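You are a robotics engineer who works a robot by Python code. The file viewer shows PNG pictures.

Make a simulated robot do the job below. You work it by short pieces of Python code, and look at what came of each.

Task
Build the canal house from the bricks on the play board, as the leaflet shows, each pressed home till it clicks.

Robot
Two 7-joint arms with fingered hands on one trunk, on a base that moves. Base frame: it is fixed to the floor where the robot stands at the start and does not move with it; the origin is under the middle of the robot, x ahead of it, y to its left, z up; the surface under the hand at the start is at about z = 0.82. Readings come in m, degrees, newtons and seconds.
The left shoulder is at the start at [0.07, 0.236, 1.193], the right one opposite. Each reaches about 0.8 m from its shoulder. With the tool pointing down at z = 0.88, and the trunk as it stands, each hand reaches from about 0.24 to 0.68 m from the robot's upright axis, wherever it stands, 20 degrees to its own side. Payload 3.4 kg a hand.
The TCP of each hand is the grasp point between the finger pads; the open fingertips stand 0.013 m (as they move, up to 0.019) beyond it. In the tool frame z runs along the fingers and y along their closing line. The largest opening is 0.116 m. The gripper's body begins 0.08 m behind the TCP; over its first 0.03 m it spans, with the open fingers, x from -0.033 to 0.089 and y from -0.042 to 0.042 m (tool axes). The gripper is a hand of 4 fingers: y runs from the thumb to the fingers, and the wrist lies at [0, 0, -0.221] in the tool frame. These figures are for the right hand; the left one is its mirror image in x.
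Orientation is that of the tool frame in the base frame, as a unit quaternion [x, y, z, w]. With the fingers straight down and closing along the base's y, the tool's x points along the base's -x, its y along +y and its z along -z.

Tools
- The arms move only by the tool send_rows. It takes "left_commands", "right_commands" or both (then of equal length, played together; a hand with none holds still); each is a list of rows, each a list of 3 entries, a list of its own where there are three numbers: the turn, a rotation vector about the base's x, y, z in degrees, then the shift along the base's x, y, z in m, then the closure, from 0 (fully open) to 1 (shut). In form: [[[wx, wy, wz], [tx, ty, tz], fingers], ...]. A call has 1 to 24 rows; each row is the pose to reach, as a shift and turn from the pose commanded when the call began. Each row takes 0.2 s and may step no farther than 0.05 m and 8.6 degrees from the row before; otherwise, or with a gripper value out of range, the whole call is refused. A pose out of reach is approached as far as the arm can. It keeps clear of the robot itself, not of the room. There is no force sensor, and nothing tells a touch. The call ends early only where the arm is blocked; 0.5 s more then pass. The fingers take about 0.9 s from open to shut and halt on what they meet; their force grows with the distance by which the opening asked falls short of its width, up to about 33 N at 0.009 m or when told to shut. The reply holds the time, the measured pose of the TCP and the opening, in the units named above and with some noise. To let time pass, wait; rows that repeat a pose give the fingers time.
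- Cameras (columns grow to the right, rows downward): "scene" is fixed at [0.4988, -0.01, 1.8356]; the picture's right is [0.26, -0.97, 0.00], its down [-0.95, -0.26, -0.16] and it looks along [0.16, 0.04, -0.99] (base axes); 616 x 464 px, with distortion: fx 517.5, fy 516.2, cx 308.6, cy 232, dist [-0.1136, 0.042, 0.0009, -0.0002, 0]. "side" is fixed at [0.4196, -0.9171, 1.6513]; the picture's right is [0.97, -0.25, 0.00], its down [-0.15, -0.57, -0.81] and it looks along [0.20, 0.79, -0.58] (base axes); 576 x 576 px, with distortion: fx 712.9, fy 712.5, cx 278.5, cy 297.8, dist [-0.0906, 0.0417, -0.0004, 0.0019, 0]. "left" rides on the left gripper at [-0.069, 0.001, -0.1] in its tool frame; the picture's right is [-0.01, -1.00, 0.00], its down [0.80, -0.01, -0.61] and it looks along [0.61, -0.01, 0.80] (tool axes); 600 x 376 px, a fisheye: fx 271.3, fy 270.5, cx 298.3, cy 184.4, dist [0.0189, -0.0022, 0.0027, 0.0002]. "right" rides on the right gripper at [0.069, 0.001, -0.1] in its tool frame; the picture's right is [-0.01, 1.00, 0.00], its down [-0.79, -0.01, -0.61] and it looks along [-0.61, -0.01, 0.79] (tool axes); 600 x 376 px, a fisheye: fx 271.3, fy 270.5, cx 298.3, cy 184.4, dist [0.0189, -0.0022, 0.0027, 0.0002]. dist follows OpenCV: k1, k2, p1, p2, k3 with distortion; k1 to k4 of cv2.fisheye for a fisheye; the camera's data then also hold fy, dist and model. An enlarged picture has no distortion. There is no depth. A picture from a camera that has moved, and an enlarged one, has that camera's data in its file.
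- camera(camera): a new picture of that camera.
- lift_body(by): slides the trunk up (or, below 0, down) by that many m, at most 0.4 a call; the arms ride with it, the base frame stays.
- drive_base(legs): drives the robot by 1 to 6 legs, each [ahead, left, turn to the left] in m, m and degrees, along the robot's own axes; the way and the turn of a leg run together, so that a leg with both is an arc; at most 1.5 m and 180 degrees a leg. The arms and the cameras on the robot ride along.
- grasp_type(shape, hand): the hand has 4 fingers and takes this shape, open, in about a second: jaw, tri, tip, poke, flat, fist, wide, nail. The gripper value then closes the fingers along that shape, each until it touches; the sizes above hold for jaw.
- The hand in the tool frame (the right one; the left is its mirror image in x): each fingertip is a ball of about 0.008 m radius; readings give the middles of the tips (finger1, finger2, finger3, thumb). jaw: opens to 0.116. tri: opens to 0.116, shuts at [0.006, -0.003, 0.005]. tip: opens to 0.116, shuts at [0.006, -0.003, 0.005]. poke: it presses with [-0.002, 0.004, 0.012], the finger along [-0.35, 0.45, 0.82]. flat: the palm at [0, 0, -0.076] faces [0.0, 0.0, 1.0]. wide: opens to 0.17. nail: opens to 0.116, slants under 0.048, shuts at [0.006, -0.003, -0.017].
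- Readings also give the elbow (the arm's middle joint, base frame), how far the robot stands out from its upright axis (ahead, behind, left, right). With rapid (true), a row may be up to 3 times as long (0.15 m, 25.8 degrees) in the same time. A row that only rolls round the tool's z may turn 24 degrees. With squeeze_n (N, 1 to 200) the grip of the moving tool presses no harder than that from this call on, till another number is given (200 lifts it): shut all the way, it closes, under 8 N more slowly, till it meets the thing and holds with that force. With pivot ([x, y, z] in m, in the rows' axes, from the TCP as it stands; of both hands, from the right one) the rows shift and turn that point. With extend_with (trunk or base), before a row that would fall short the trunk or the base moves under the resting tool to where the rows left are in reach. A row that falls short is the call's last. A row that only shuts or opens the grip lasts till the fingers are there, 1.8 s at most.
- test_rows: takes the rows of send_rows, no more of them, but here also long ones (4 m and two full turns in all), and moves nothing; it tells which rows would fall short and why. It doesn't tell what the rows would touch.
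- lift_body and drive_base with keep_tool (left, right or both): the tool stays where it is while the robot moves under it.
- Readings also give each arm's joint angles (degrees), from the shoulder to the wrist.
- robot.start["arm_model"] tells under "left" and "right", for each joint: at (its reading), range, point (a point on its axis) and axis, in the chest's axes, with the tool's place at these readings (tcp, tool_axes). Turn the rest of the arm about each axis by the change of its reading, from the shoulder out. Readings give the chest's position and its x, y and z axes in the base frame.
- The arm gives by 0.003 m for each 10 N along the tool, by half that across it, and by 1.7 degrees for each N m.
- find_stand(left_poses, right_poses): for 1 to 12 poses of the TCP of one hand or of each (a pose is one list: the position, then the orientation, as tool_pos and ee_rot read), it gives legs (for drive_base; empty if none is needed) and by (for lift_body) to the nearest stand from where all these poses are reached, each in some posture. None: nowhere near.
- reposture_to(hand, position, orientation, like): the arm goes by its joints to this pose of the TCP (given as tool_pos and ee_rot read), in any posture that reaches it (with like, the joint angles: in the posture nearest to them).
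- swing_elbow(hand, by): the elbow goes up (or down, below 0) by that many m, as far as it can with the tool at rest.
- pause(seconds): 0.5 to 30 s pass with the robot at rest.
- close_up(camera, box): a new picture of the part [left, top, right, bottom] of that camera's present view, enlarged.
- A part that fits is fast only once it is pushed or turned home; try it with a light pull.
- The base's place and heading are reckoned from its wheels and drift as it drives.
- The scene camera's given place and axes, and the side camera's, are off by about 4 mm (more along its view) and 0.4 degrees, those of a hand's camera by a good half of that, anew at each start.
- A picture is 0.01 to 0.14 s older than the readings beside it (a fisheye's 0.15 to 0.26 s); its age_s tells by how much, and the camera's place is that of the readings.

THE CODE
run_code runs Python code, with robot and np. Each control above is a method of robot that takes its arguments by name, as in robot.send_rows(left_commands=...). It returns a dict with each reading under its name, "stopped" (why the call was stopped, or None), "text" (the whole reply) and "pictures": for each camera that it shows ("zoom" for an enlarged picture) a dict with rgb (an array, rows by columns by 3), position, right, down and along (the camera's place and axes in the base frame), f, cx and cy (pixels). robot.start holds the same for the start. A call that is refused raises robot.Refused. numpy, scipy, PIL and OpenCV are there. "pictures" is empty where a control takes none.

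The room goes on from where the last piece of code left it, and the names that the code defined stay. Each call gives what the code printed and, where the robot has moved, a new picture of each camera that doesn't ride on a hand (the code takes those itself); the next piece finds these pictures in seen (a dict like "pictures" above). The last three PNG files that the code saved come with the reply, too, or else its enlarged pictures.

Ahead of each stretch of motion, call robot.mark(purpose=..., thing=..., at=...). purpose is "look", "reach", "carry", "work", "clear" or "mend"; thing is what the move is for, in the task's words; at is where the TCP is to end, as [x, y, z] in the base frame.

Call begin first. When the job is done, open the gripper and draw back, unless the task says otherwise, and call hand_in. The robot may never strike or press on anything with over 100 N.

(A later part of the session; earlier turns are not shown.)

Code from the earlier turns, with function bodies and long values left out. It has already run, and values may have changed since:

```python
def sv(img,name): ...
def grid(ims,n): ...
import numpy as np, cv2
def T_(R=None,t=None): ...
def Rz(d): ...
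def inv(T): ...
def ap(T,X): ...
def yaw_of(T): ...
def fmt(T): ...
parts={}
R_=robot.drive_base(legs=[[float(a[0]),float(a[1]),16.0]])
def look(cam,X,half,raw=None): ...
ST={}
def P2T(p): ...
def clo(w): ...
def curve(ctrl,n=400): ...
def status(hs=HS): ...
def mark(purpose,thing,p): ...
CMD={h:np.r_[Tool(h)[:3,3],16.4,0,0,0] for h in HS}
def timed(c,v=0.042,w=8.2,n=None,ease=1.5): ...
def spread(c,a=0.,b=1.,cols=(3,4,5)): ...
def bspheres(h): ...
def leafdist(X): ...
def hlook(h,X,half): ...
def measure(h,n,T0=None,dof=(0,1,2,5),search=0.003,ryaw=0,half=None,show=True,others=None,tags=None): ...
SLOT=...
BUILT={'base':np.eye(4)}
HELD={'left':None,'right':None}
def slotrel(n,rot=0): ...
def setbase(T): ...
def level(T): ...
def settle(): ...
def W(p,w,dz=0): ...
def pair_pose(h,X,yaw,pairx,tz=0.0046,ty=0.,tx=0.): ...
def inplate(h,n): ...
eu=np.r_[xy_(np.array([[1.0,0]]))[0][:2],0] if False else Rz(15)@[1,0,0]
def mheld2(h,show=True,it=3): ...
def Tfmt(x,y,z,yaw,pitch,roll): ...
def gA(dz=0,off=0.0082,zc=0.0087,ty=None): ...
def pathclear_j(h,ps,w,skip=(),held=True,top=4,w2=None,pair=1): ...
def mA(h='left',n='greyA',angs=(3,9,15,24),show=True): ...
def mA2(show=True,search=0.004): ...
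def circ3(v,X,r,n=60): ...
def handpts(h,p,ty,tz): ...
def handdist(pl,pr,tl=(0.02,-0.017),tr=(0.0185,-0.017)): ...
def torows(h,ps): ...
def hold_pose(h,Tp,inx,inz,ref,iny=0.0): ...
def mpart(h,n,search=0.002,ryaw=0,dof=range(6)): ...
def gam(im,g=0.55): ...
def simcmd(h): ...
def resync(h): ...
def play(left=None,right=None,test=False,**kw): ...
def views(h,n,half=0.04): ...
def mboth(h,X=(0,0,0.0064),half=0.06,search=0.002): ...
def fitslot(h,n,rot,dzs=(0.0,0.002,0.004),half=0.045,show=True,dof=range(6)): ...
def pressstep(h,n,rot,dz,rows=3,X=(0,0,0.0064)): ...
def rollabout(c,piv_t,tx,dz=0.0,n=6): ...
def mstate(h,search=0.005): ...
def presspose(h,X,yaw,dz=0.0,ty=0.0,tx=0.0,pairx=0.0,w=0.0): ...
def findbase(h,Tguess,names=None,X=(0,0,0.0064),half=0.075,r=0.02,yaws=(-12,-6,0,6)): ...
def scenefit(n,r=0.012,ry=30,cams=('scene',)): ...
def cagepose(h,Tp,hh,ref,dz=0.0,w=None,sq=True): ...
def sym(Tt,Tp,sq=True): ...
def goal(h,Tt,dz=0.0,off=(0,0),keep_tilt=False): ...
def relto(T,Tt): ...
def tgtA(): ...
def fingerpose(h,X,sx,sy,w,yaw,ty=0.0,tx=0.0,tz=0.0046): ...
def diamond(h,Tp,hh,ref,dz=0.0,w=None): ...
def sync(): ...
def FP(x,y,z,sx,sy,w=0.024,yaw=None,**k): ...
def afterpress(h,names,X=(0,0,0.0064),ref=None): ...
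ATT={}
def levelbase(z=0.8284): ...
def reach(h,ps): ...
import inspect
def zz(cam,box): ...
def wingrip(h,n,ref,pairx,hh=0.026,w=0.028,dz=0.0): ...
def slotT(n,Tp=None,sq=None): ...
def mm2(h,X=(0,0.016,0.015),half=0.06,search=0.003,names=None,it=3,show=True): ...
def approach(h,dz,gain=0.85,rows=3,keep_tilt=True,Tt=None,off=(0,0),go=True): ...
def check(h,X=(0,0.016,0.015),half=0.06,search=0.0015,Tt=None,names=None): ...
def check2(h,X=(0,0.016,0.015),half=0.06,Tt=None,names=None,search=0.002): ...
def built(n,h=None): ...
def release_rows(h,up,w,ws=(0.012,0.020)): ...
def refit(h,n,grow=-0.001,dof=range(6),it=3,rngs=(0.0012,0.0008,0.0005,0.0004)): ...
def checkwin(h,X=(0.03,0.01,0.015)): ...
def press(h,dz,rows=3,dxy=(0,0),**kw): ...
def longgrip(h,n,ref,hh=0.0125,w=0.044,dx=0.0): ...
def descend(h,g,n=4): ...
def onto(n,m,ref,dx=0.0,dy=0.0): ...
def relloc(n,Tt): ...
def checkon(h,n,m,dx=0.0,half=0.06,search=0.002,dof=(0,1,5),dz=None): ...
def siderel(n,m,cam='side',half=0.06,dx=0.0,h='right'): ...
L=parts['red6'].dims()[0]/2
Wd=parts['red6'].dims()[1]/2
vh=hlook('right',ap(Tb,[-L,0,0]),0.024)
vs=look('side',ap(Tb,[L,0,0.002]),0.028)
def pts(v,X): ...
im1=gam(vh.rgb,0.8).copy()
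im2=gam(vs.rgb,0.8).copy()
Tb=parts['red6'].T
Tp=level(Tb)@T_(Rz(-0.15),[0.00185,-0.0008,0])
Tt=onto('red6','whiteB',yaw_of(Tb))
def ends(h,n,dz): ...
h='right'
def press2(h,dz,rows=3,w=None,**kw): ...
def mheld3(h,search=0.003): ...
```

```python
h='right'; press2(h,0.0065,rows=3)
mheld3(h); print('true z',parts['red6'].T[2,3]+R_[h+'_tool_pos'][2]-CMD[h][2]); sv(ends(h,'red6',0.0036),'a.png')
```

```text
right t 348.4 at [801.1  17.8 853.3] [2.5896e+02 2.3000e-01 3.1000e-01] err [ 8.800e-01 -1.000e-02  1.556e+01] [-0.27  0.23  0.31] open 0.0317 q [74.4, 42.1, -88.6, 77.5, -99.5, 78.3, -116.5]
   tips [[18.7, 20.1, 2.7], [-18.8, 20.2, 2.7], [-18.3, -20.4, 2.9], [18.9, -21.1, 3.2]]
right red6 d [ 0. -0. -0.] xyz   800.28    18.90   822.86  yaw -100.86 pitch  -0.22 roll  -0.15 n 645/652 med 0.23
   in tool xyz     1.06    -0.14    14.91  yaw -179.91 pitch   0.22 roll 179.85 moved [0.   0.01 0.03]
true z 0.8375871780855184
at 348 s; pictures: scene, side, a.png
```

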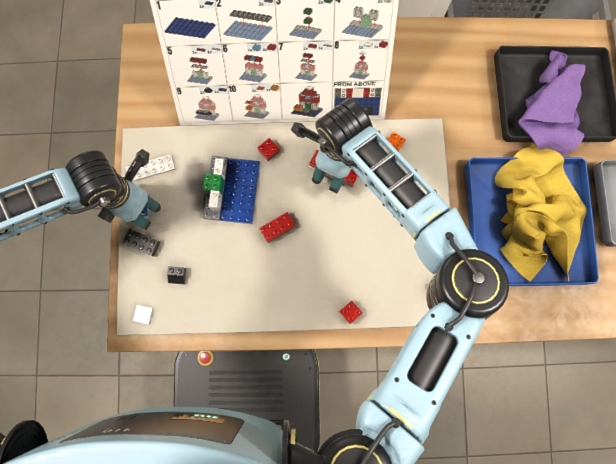

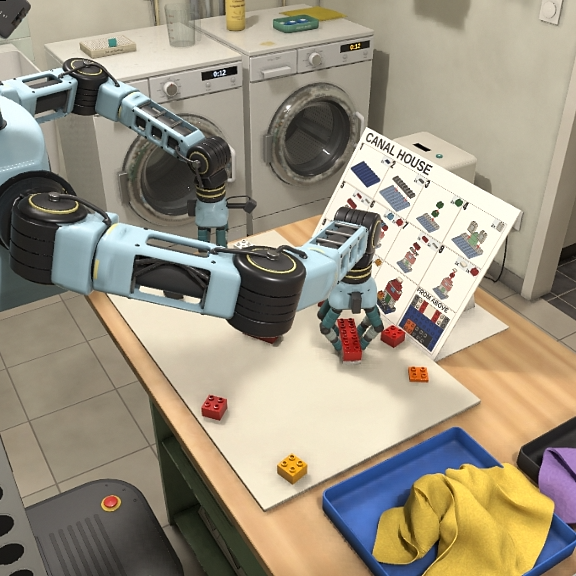

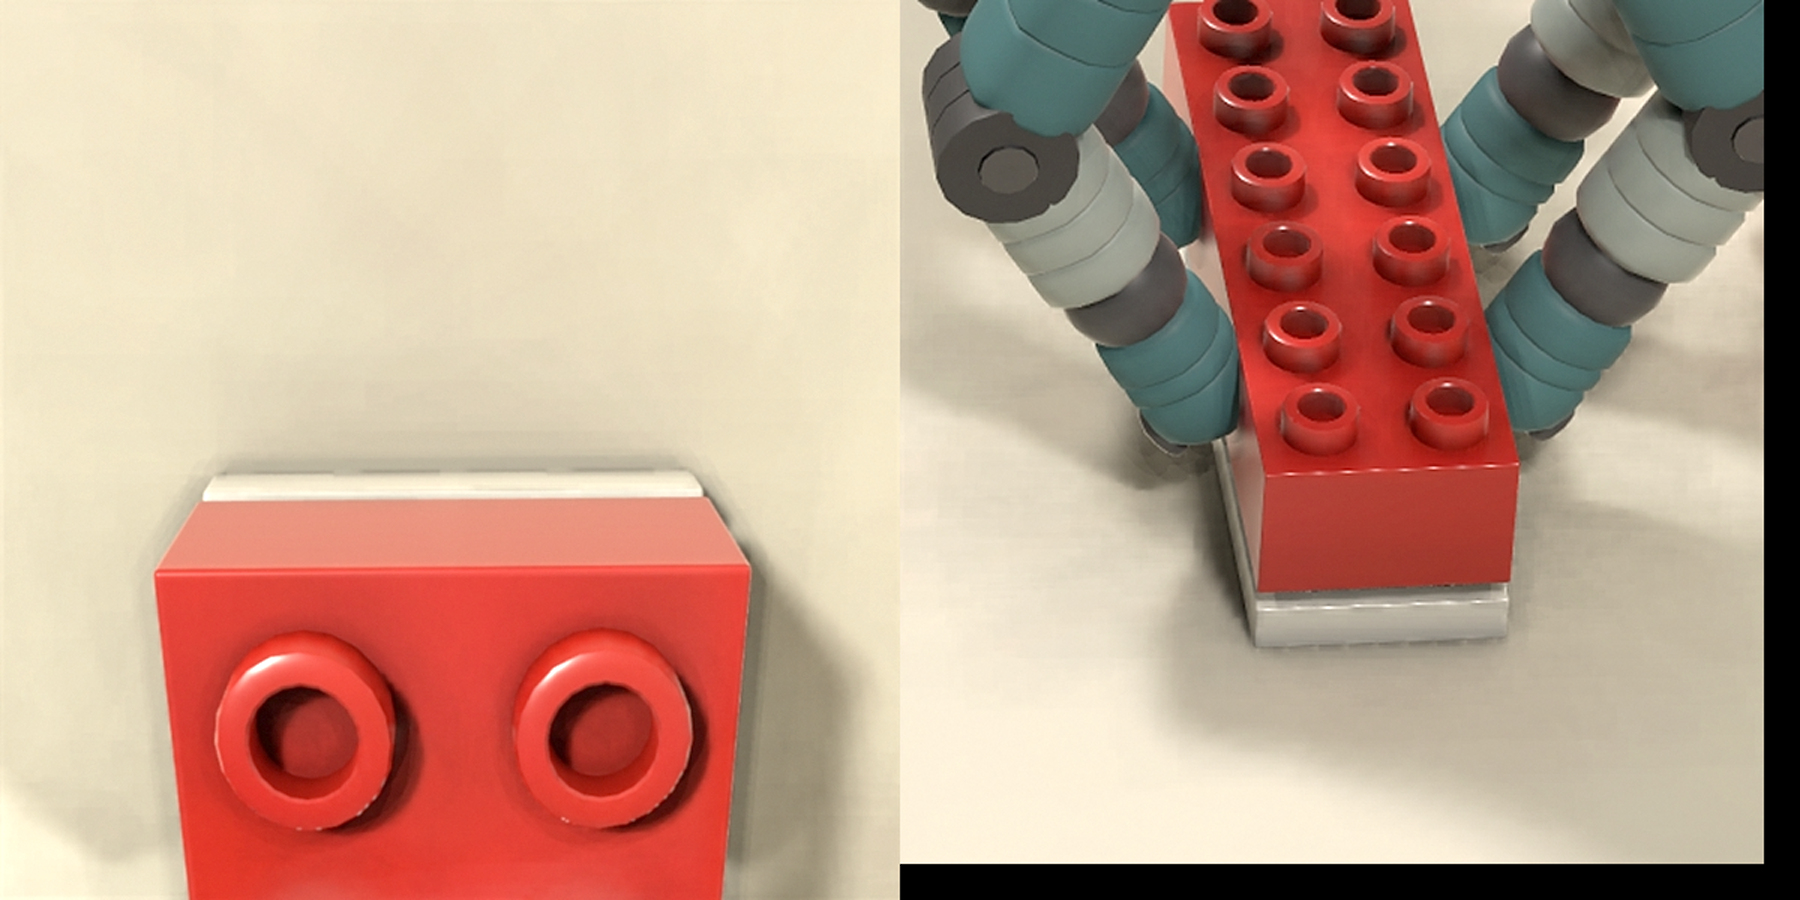

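```python
h='right'; press2(h,0.004,rows=3)
mheld3(h); print('true z',parts['red6'].T[2,3]+R_[h+'_tool_pos'][2]-CMD[h][2]); sv(ends(h,'red6',0.0036),'a.png')
```

```text
right t 349.7 at [801.3  17.3 850.1] [259.05   0.26   0.28] err [ 1.05 -0.57 16.31] [-0.18  0.26  0.28] open 0.0317 q [74.1, 42.0, -88.7, 77.0, -99.6, 77.9, -116.7]
   tips [[18.7, 20.1, 2.7], [-18.8, 20.2, 2.7], [-18.3, -20.4, 2.9], [18.9, -21.1, 3.2]]
right red6 d [-0.  0.  0.] xyz   800.25    18.92   819.00  yaw -100.90 pitch  -0.38 roll  -0.29 n 642/652 med 0.21
   in tool xyz     1.07    -0.18    14.77  yaw -179.87 pitch   0.38 roll 179.71 moved [-0.   -0.01 -0.  ]
true z 0.8351272507541623
at 350 s; pictures: scene, side, a.png
```

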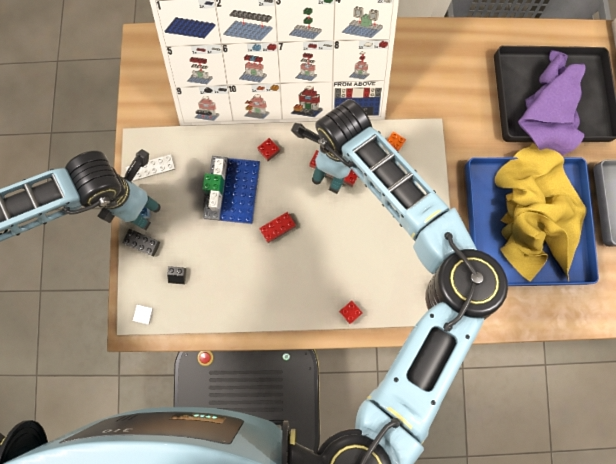

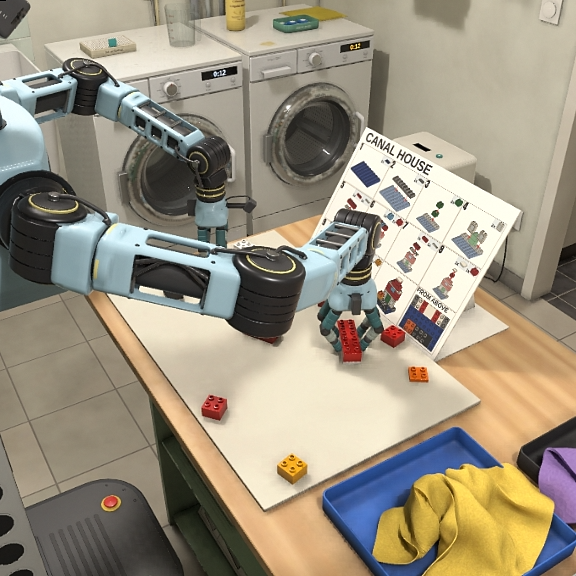

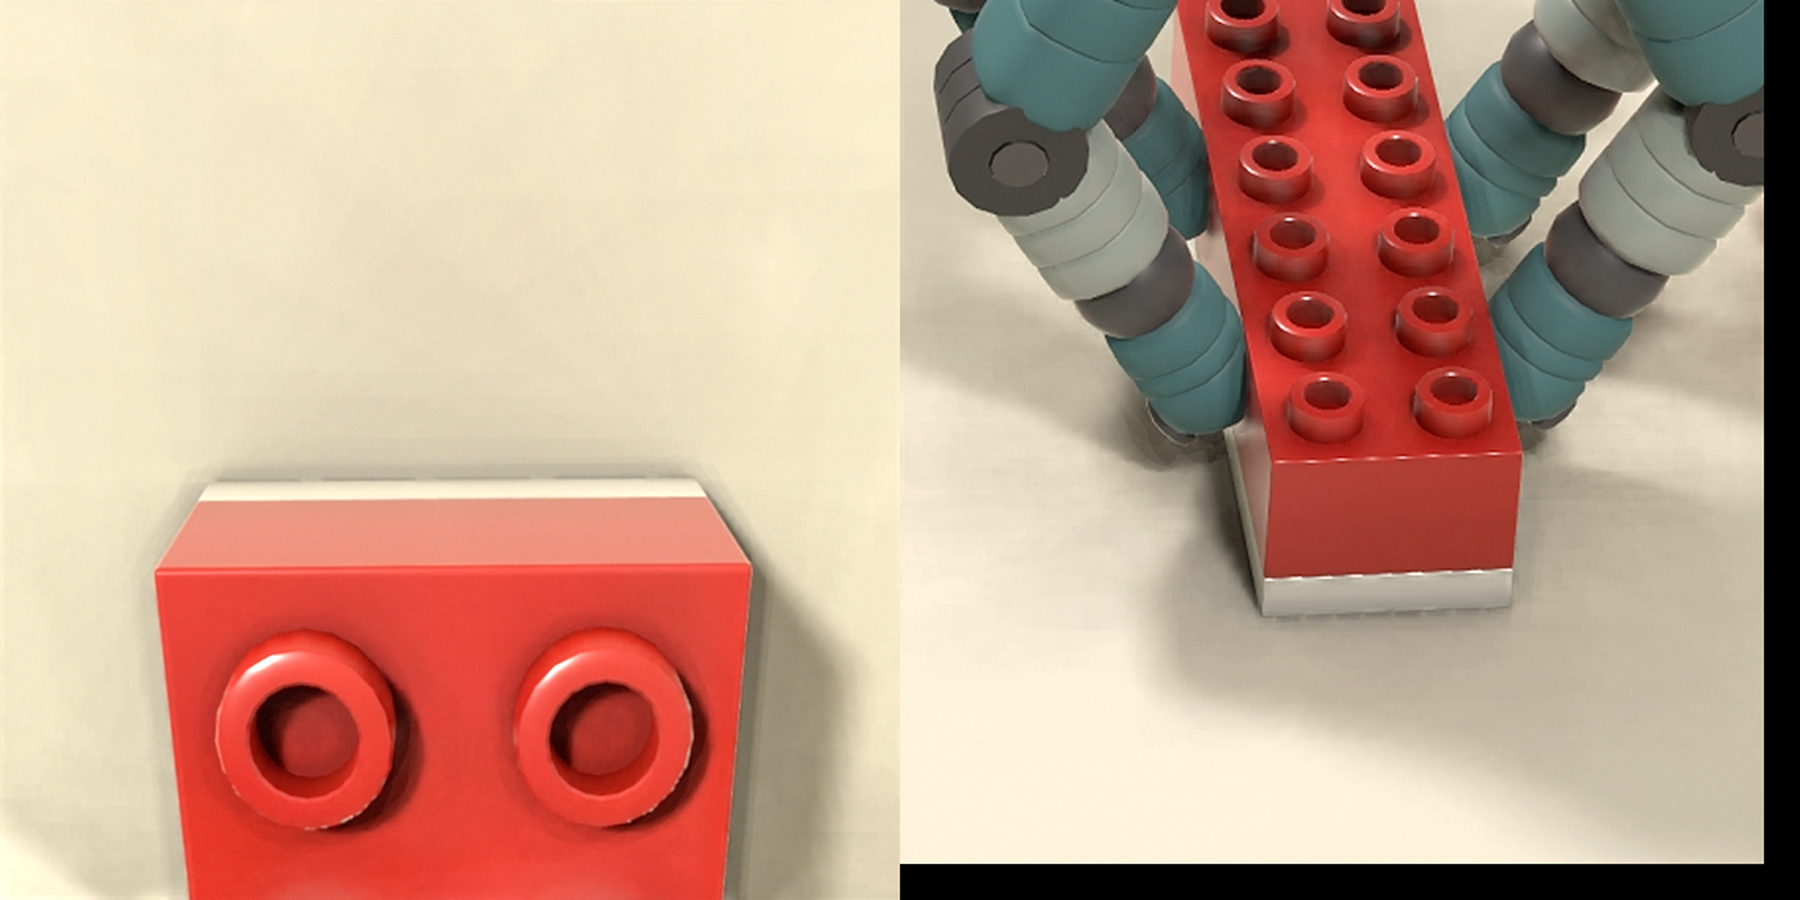

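```python
h='right'
ATT['whiteB']=('red6',T_(None,[0,0,-0.0064])); 
n,H=HELD[h]; H=H.copy(); H[2,3]+=0.0015; HELD[h]=(n,H); sync()
T=level(parts['base'].T); T[:3,3]=[0.7072,0.2044,0.8284]; setbase(T); print(fmt(T))
Tt=sym(parts['base'].T@slotrel('red6',0),T_(Rz(yaw_of(parts['red6'].T)-69)),False); g=goal(h,Tt,0.013,keep_tilt=True); print(fmt(Tt),g.round(4))
c0=CMD[h]; c1=W(c0,0.021,0.010); c2=W(c0,0.021,0.022); m1=c0.copy(); m1[2]=g[2]+0.004; m2=g.copy(); m2[2]+=0.016
pr=np.vstack([c1,timed(spread(curve([c1,m1,m2,g]),0.15,0.88,cols=(3,)),v=0.036)]); print(len(pr),pathclear_j(h,pr[2:],0.028,skip=['whiteB']))
print([round(handdist(CMD['left'],b,(0.012,0.005),(0.022,0.005))) for b in pr])
print(pr[:,:4].round(3))
mark('carry','long red brick with white plate',g)
r=play(right=pr); settle(); status([h])
mheld3(h); sync(); mm2(h,X=(0.01,0.0,0.02),half=0.075,search=0.003); print('rel',fmt(relto(parts['red6'].T,slotT('red6'))))
sv(grid([ST['img','red6'],ST['img','model']],2),'a.png')
```

```text
xyz   707.20   204.40   828.40  yaw    9.81 pitch   0.00 roll   0.00
xyz   701.75   235.93   886.00  yaw -170.19 pitch   0.00 roll   0.00 [  0.7007   0.2356   0.9153 189.9378   0.       0.       0.819 ]
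14 {'greenA': 15.3, 'winA': 15.4, 'winB': 15.8, 'greenB': 34.4}
[239, 238, 229, 223, 214, 200, 177, 154, 132, 111, 90, 71, 43, 35]
[[8.00000e-01 1.80000e-02 8.44000e-01 2.59230e+02]
 [8.00000e-01 1.90000e-02 8.55000e-01 2.59230e+02]
 [7.95000e-01 2.80000e-02 8.84000e-01 2.59229e+02]
 [7.89000e-01 4.30000e-02 9.00000e-01 2.51741e+02]
 [7.81000e-01 6.10000e-02 9.11000e-01 2.44218e+02]
 [7.72000e-01 8.00000e-02 9.18000e-01 2.36694e+02]
 [7.62000e-01 1.00000e-01 9.23000e-01 2.29170e+02]
 [7.53000e-01 1.21000e-01 9.25000e-01 2.21647e+02]
 [7.44000e-01 1.42000e-01 9.26000e-01 2.14123e+02]
 [7.34000e-01 1.62000e-01 9.27000e-01 2.06600e+02]
 [7.25000e-01 1.83000e-01 9.27000e-01 1.99076e+02]
 [7.16000e-01 2.03000e-01 9.26000e-01 1.91552e+02]
 [7.04000e-01 2.29000e-01 9.22000e-01 1.89938e+02]
 [7.01000e-01 2.36000e-01 9.15000e-01 1.89938e+02]]
right t 354.2 at [701.9 236.4 915.6] [ 1.8957e+02 -9.0000e-02 -2.1000e-01] err [1.2  0.87 0.33] [-0.36 -0.09 -0.21] open 0.0313 q [79.0, 12.1, -85.2, 75.0, -101.1, 89.3, -20.8]
   tips [[18.7, 20.1, 2.7], [-18.8, 20.2, 2.7], [-18.3, -20.4, 2.9], [18.9, -21.1, 3.2]]
right red6 d [-0.   -0.01 -0.01] xyz   702.06   236.12   899.30  yaw -170.31 pitch   0.13 roll  -0.32 n 632/646 med 0.21
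   in tool xyz     1.42    -0.31    15.97  yaw -179.75 pitch  -0.13 roll 179.68 moved [ 0.01  0.01 -0.01]
right model d [0.   0.   0.01] xyz   706.56   203.58   828.00  yaw    9.66 pitch  -0.13 roll  -0.05 n 1142/1168 med 0.24
rel xyz     1.19     0.77    13.73  yaw    0.02 pitch   0.00 roll   0.37
at 354 s; pictures: scene, side, a.png
```

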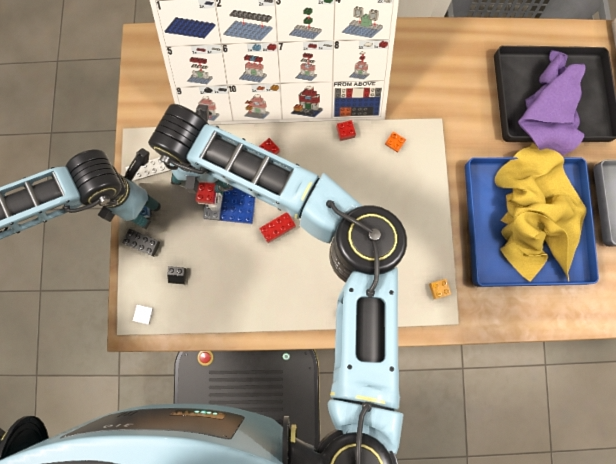

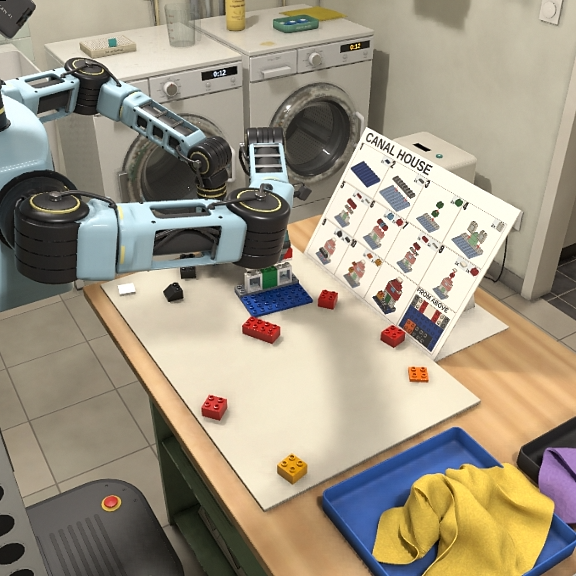

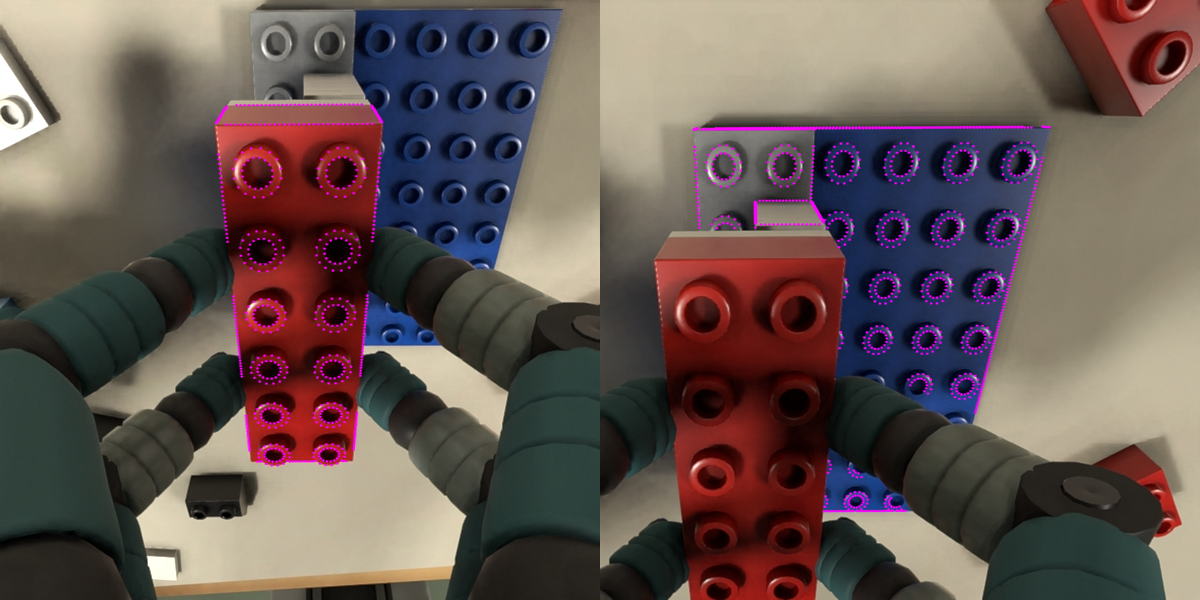

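```python
h='right'; approach(h,0.0062,gain=0.6,rows=2)
def check3(h,X=(0.01,0.0,0.02),half=0.075,search=0.0015,s2=0.002):
    n=HELD[h][0]; mheld3(h,s2); sync(); mm2(h,X=X,half=half,search=search); print('rel',fmt(relto(parts[n].T,slotT(n))))
    v=look('side',ap(parts['base'].T,[0,0.03,0.05]),0.07)
    return grid([ST['img',n],ST['img','model'],gam(v.rgb,0.7)],3)
sv(check3(h),'a.png')
```

```text
right t 355.6 at [700.1 237.4 908.6] [ 1.8963e+02 -3.0000e-02 -2.1000e-01] err [0.01 2.4  0.9 ] [-0.29 -0.03 -0.21] open 0.0313 q [78.3, 12.1, -85.7, 75.1, -101.6, 88.6, -20.6]
   tips [[18.7, 20.1, 2.7], [-18.8, 20.2, 2.7], [-18.3, -20.4, 2.9], [18.9, -21.1, 3.2]]
right red6 d [-0.  0.  0.] xyz   701.46   235.54   891.78  yaw -170.34 pitch   0.14 roll  -0.30 n 630/646 med 0.21
   in tool xyz     1.42    -0.30    15.96  yaw -179.75 pitch  -0.14 roll 179.70 moved [ 0.  0. -0.]
right model d [0. 0. 0.] xyz   707.63   203.45   828.21  yaw    9.62 pitch  -0.10 roll  -0.13 n 1176/1199 med 0.26
rel xyz    -0.60     0.52     6.05  yaw    0.04 pitch  -0.04 roll   0.44
at 356 s; pictures: scene, side, a.png
```

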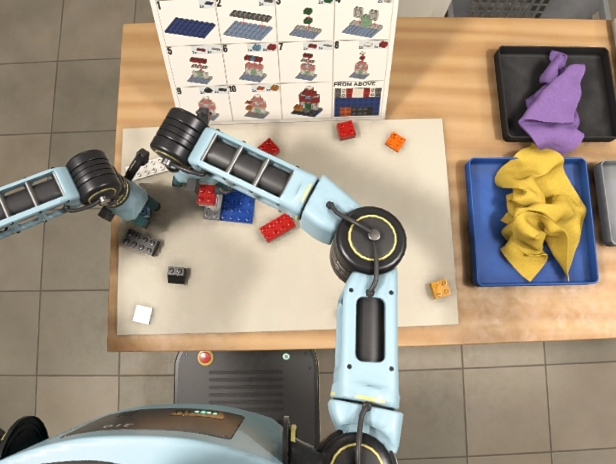

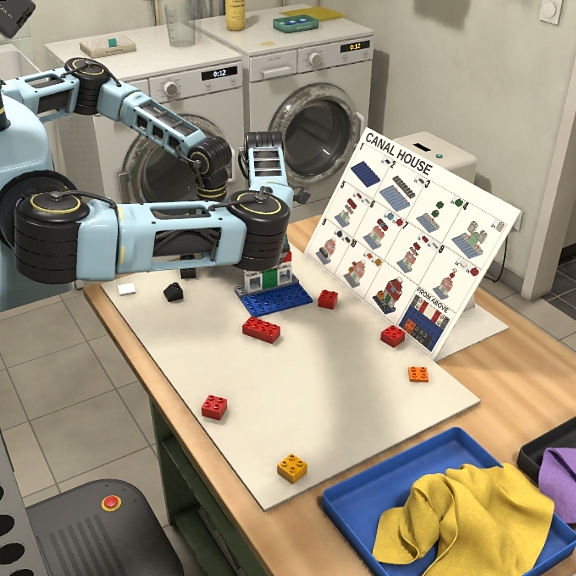

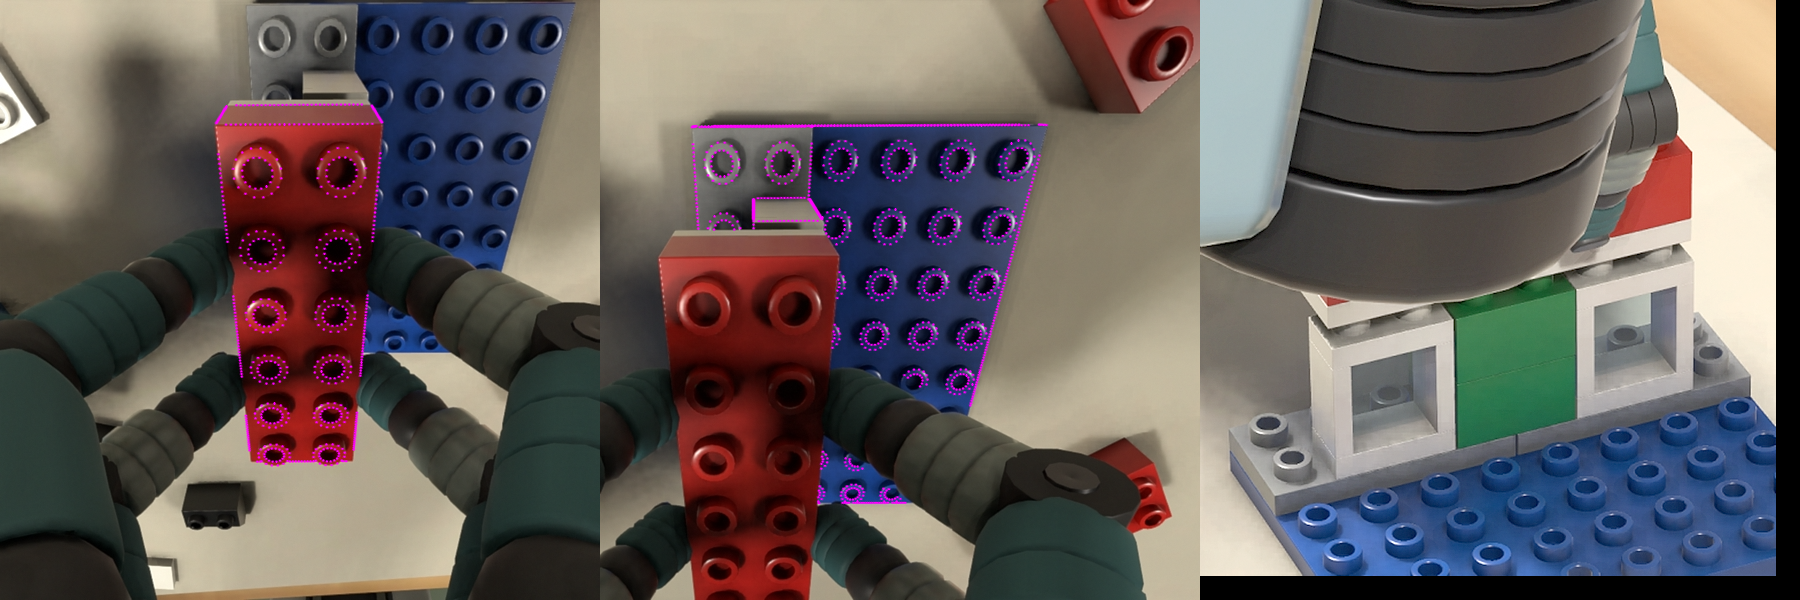

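```python
h='right'; approach(h,0.0018,gain=0.6,rows=2)
sv(check3(h),'a.png')
```

```text
right t 356.8 at [701.7 236.1 905.1] [ 1.897e+02  2.000e-02 -5.000e-02] err [1.13 1.31 1.59] [-0.17  0.02 -0.05] open 0.0313 q [78.1, 11.9, -85.8, 74.7, -101.8, 88.3, -20.8]
   tips [[18.7, 20.1, 2.7], [-18.8, 20.2, 2.7], [-18.3, -20.4, 2.9], [18.9, -21.1, 3.2]]
right red6 d [ 0.   -0.   -0.03] xyz   701.92   235.19   887.72  yaw -170.35 pitch   0.16 roll  -0.07 n 635/649 med 0.20
   in tool xyz     1.44    -0.20    15.78  yaw -179.77 pitch  -0.16 roll 179.93 moved [0.   0.01 0.03]
right model d [-0.   -0.   -0.01] xyz   707.27   203.67   826.36  yaw    9.77 pitch  -0.10 roll  -0.03 n 1161/1180 med 0.27
rel xyz     0.18    -0.06     3.77  yaw   -0.12 pitch  -0.06 roll   0.10
at 357 s; pictures: scene, side, a.png
```

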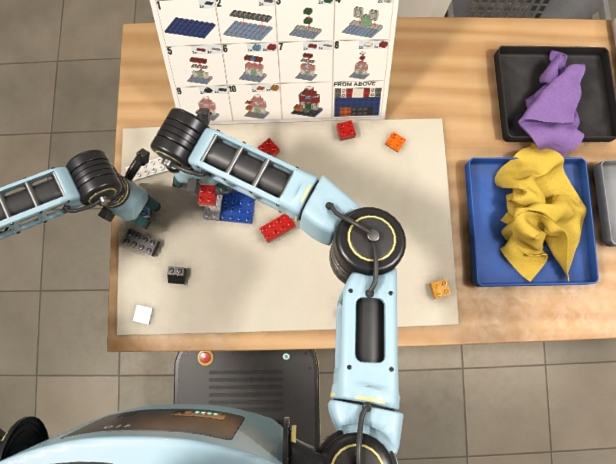

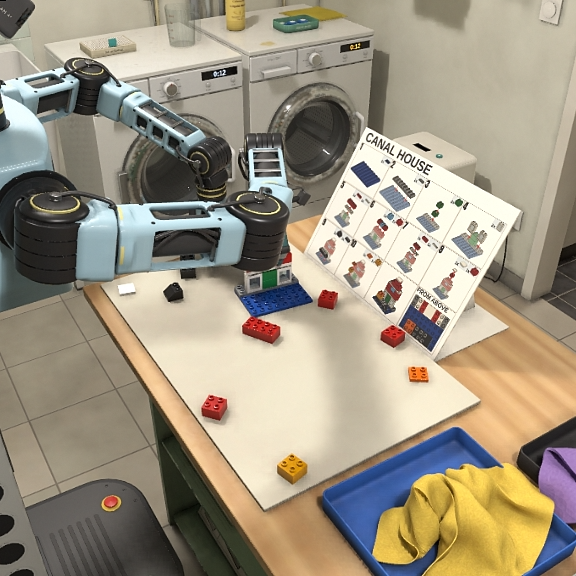

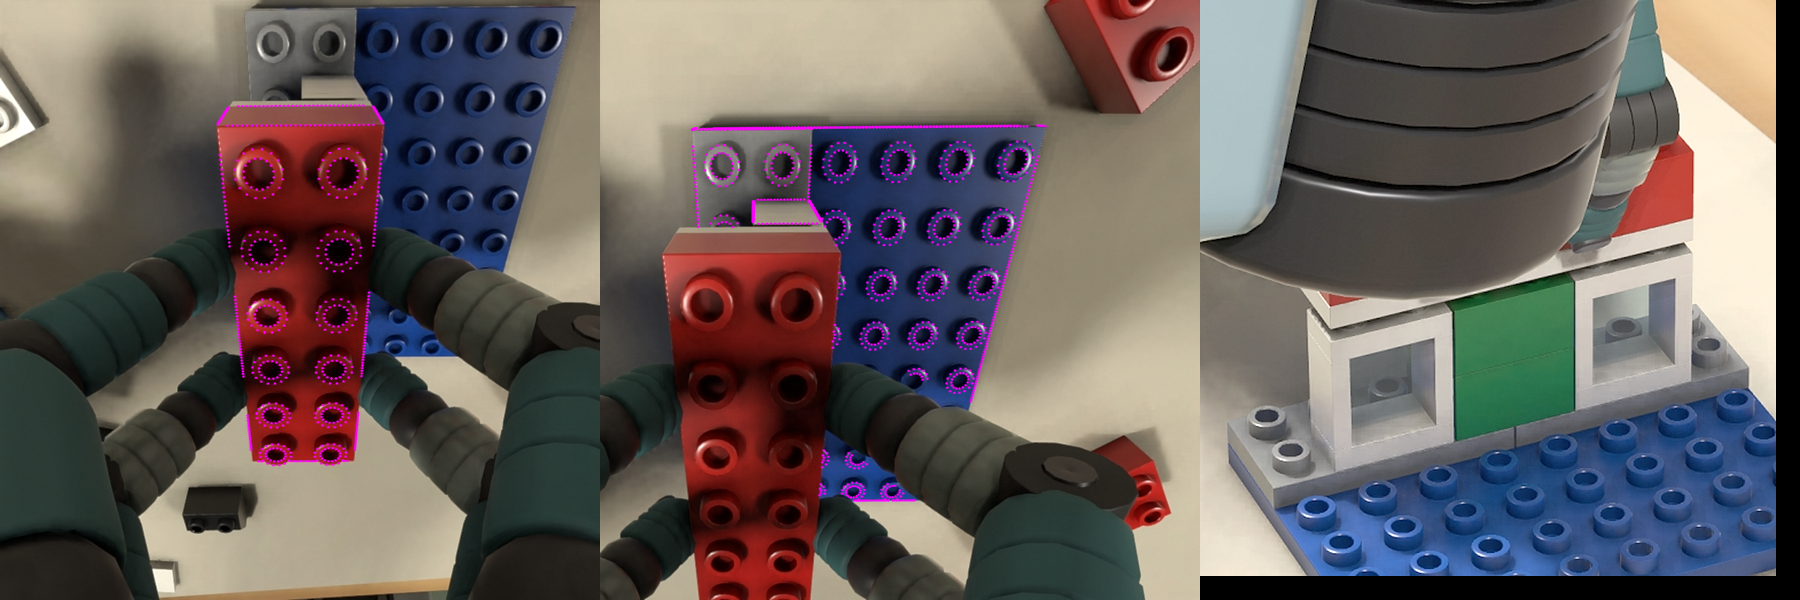

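```python
h='right'; mark('work','white plate and long red brick',W(CMD[h],0.021,-0.015))
press(h,0.0145,rows=6)
sv(check3(h,search=0.003,s2=0.003),'a.png')
```

```text
right t 358.9 at [701.2 234.9 901.5] [189.76   0.21  -0.33] err [ 0.7   0.19 12.55] [-0.11  0.21 -0.33] open 0.0316 q [77.6, 11.7, -86.1, 73.8, -102.2, 87.5, -21.4]
   tips [[18.7, 20.1, 2.7], [-18.8, 20.2, 2.7], [-18.3, -20.4, 2.9], [18.9, -21.1, 3.2]]
right red6 d [ 0. -0.  0.] xyz   701.89   235.15   874.07  yaw -170.36 pitch  -0.05 roll   0.15 n 640/652 med 0.21
   in tool xyz     1.41    -0.17    14.93  yaw -179.77 pitch   0.05 roll -179.85 moved [0.01 0.03 0.  ]
right model d [0.   0.   0.01] xyz   706.97   203.41   816.12  yaw    9.73 pitch   0.24 roll  -0.31 n 1150/1176 med 0.25
rel xyz     0.12    -0.18     0.52  yaw   -0.09 pitch  -0.19 roll   0.16
at 359 s; pictures: scene, side, a.png
```

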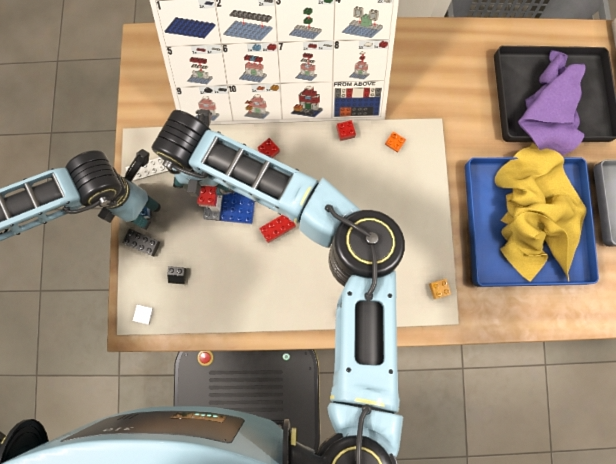

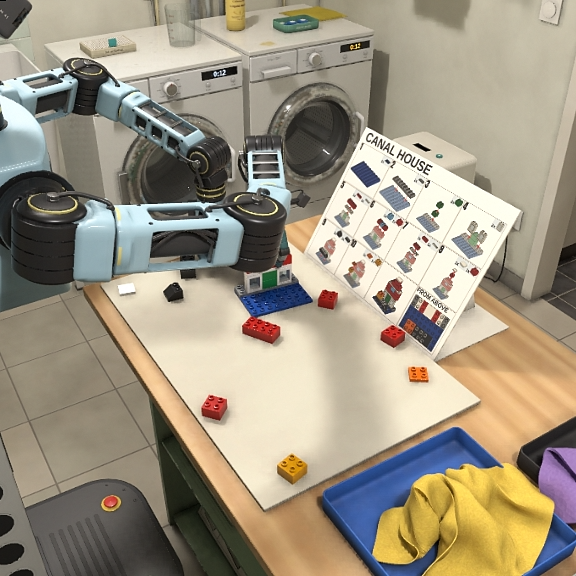

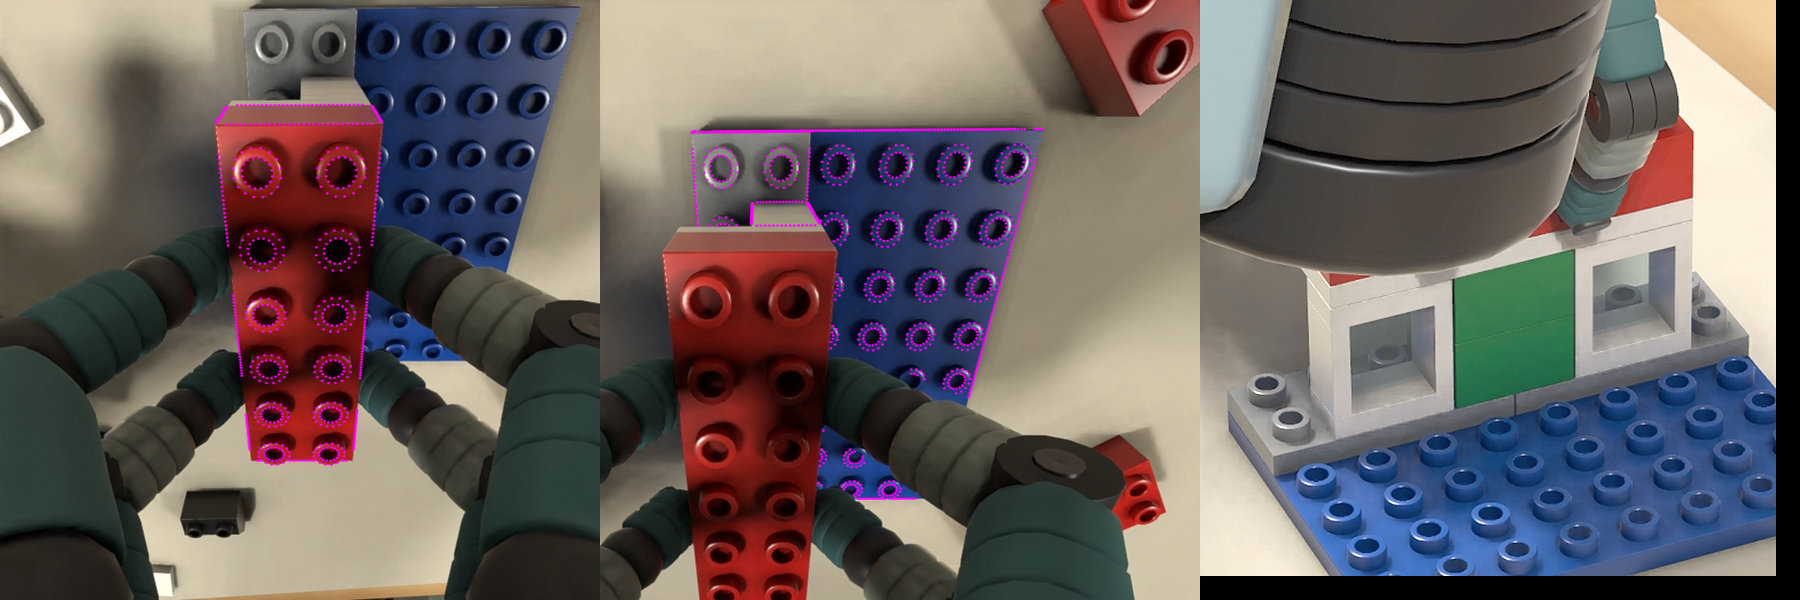

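```python
built('red6'); BUILT['whiteB']=BUILT['red6']@T_(None,[0,0,-0.0064]); ATT.pop('whiteB'); HELD['right']=None; levelbase()
T=parts['base'].T.copy(); T[:2,3]=[0.7075,0.2040]; setbase(T)
SLOT['redB'],SLOT['redC']=SLOT['redC'],SLOT['redB']; print({k:SLOT[k] for k in('redA','redB','redC')})
im=scenefit('redB',r=0.004,ry=6); sv(im,'a.png')
def pinch(h,n,ref,pairx,hh=0.0125,w=0.042,ty=0.0,z0=None):
    T=parts[n].T; yw=min([(yaw_of(T)+k-ref+180)%360-180+ref for k in(0,90,180,270)],key=lambda y:abs(y-ref))
    return W(pair_pose(h,np.r_[T[:2,3],(T[2,3] if z0 is None else z0)+hh],yw,pairx,ty=ty),w)
for ty in(0,-5,5):
    gR=pinch('right','redB',205,0.019,ty=ty,z0=0.8284); print(ty,gR.round(4),pathclear_j('right',gR,0.042),reach('right',[W(CMD['right'],0.042,0.05),W(gR,0.042,0.03),gR]))
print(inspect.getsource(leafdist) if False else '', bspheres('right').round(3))
```

```text
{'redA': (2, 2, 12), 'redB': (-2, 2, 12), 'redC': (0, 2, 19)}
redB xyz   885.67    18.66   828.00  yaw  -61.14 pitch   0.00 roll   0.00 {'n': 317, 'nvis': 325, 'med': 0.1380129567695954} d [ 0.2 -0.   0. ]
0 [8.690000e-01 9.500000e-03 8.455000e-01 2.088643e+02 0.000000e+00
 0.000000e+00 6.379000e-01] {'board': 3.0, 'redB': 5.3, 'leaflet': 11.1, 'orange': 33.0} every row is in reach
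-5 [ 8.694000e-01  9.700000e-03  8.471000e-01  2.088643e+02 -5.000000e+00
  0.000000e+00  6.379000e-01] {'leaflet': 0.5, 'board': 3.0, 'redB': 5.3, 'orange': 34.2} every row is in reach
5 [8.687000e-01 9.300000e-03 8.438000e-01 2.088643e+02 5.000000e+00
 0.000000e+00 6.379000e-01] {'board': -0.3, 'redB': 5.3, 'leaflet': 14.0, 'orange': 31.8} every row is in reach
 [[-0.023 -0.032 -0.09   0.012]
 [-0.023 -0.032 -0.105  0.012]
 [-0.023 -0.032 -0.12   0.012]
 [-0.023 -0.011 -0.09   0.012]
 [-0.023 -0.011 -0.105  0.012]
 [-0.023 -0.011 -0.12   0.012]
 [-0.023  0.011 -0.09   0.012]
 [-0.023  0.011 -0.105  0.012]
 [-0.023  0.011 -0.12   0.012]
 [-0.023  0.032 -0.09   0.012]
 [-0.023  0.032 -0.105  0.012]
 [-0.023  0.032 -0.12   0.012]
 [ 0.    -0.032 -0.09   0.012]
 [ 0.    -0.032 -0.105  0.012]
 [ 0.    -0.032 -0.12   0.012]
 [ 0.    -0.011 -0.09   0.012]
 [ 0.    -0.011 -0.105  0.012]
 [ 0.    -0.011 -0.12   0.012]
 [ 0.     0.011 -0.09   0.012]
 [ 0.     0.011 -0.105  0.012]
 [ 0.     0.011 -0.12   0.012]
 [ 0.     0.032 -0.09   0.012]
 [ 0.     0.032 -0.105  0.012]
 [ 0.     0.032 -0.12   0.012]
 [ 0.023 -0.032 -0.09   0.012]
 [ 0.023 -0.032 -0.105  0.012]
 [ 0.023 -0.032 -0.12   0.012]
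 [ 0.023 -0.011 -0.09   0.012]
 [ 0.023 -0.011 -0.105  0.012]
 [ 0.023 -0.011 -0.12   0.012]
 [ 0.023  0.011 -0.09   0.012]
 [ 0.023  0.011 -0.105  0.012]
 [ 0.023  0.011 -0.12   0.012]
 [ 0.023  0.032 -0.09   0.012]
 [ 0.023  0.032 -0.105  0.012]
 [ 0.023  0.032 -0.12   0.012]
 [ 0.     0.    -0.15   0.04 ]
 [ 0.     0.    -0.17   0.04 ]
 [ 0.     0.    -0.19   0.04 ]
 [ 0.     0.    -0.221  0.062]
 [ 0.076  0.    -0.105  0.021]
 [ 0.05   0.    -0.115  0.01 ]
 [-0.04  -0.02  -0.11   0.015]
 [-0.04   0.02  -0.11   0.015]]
at 359 s; pictures: scene, side, a.png
```

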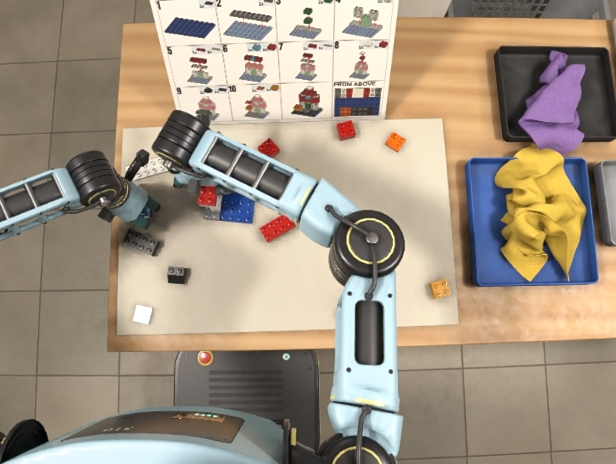

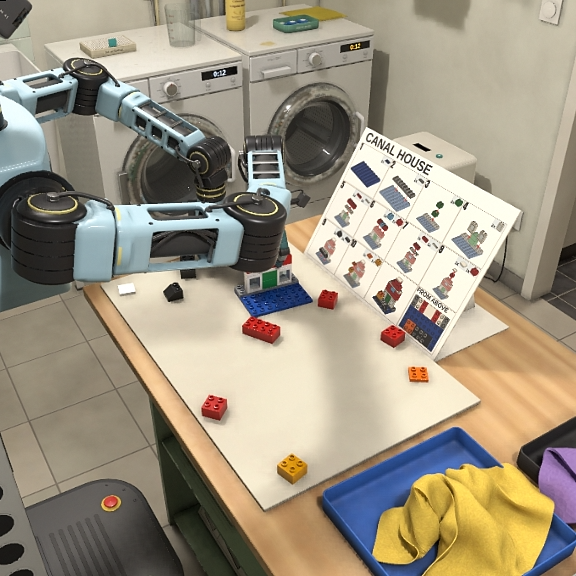

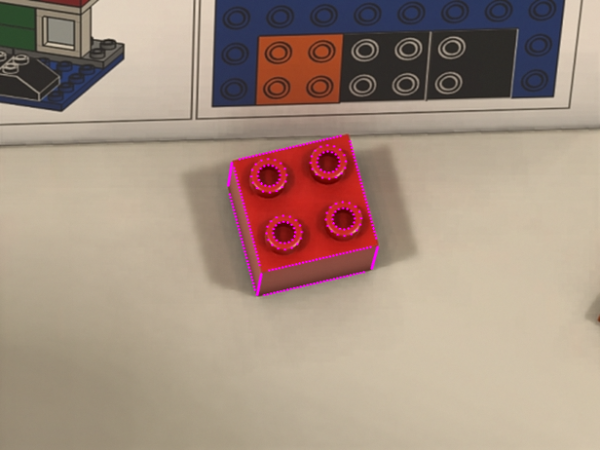

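```python
h='right'; c=CMD[h].copy()
mark('work','white plate and long red brick',W(c,0.021,-0.002)); play(right=[W(c,0.021,-0.002)])
relR=np.array([W(c,0.021,0.005),W(c,0.021,0.0115),W(c,0.034,0.0125),W(c,0.044,0.0125)])
gR=pinch('right','redB',205,0.019,z0=0.8284); hR=W(gR,0.042,0.026)
c0=relR[-1]; m1=W(c0,0.044,0.036); m2=hR.copy(); m2[2]=m1[2]-0.02; m2[:2]-=0.012*np.array(eu[:2])
pr=timed(spread(curve([c0,m1,m1*0.85+m2*0.15+[0,0,0.006,0,0,0,0],m2,hR]),0.15,0.9,cols=(3,6)),v=0.04,ease=2)
h='left'; sync(); Tt=sym(parts['base'].T@slotrel('lblue',0),T_(Rz(yaw_of(parts['lblue'].T)-15))); g=goal(h,Tt,0.012,keep_tilt=True); print(g.round(4))
l0=CMD[h]; m1=l0.copy(); m1[2]=g[2]+0.004; m2=g.copy(); m2[2]+=0.018
pl=timed(spread(curve([l0,m1,m2,g]),0.2,0.85,cols=(3,)),v=0.036)
n=max(len(pr),len(pl)+3); PL=np.vstack([[l0]*(n-len(pl)),pl]); PR=np.vstack([pr]+[pr[-1:]]*(n-len(pr)))
print(n,pathclear_j('right',pr,0.044),pathclear_j('left',pl,0.006)); print([round(handdist(a,b,(0.012,0.005),(0.03,0.005))) for a,b in zip(PL,PR)])
mark('clear','long red brick',relR[-1]); play(right=relR,squeeze_n=8)
mark('carry','light-blue brick (left hand); right hand to a red brick',g)
r=play(left=PL,right=PR); settle(); status()
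im=check3('left',X=(0.01,0.02,0.05),half=0.065,search=0.004)
TB=mpart('right','redB',search=0.004,ryaw=1.5,dof=(0,1,2,5))
v=look('side',ap(P2T(CMD['right']),[0.04,0,-0.05]),0.1)
sv(im,'a.png'); sv(grid([ST['img','redB'],gam(v.rgb,0.8)],2),'b.png')
```

```text
[  0.7021   0.2362   0.9332 -28.9996   0.       0.       0.9397]
11 {'red6': 5.4, 'whiteB': 14.8, 'redB': 16.0, 'greenA': 20.8} {'red6': 8.3, 'board': 12.8, 'black': 17.3, 'whiteB': 26.8}
[32, 47, 80, 110, 140, 163, 174, 172, 162, 143, 139]
left t 365.4 at [700.  236.1 933. ] [-2.88e+01  2.10e-01  2.00e-02] err [-2.1  -0.02 -0.22] [0.2  0.21 0.02] open 0.0113 q [90.7, 9.1, -98.3, 73.6, -87.3, 82.4, -71.0]
   tips [[-18.7, 9.1, 3.4], [18.5, 7.9, 3.2], [19.5, -10.6, 4.1], [-18.5, -11.5, 3.3]]
right t 365.4 at [868.3   9.6 872.4] [ 2.0862e+02 -7.0000e-02 -0.0000e+00] err [-0.68  0.1   0.88] [-0.24 -0.07 -0.  ] open 0.0422 q [76.5, 32.2, -84.2, 54.2, -98.5, 82.0, -80.2]
   tips [[18.6, 28.7, 5.5], [-19.3, 29.1, 5.7], [-18.8, -30.4, 4.7], [18.7, -29.2, 5.3]]
left lblue d [-0.02  0.01 -0.02] xyz   701.59   235.05   917.04  yaw  -81.37 pitch  -0.11 roll   0.67 n 194/197 med 0.25
   in tool xyz    -0.07    -1.24    16.14  yaw -127.63 pitch   0.11 roll -179.33 moved [0.02 0.   0.03]
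left model d [-0.   -0.   -0.01] xyz   711.05   204.47   829.38  yaw    9.53 pitch  -0.27 roll  -0.29 n 2071/2225 med 0.30
rel xyz    -3.86    -0.73    11.04  yaw   -0.90 pitch  -0.40 roll   0.18
right redB d [-0.01  0.   -0.01] xyz   886.20    18.27   828.08  yaw  -60.67 pitch   0.00 roll   0.00 n 290/291 med 0.30
   in tool xyz    19.27     0.60    43.42  yaw   89.54 pitch   0.00 roll -180.00
   tips in part [[28.1, -0.9, 37.9], [28.2, -38.8, 37.7], [-31.3, -37.8, 38.7], [-29.8, -0.3, 38.1]]
at 365 s; pictures: scene, side, a.png, b.png
```

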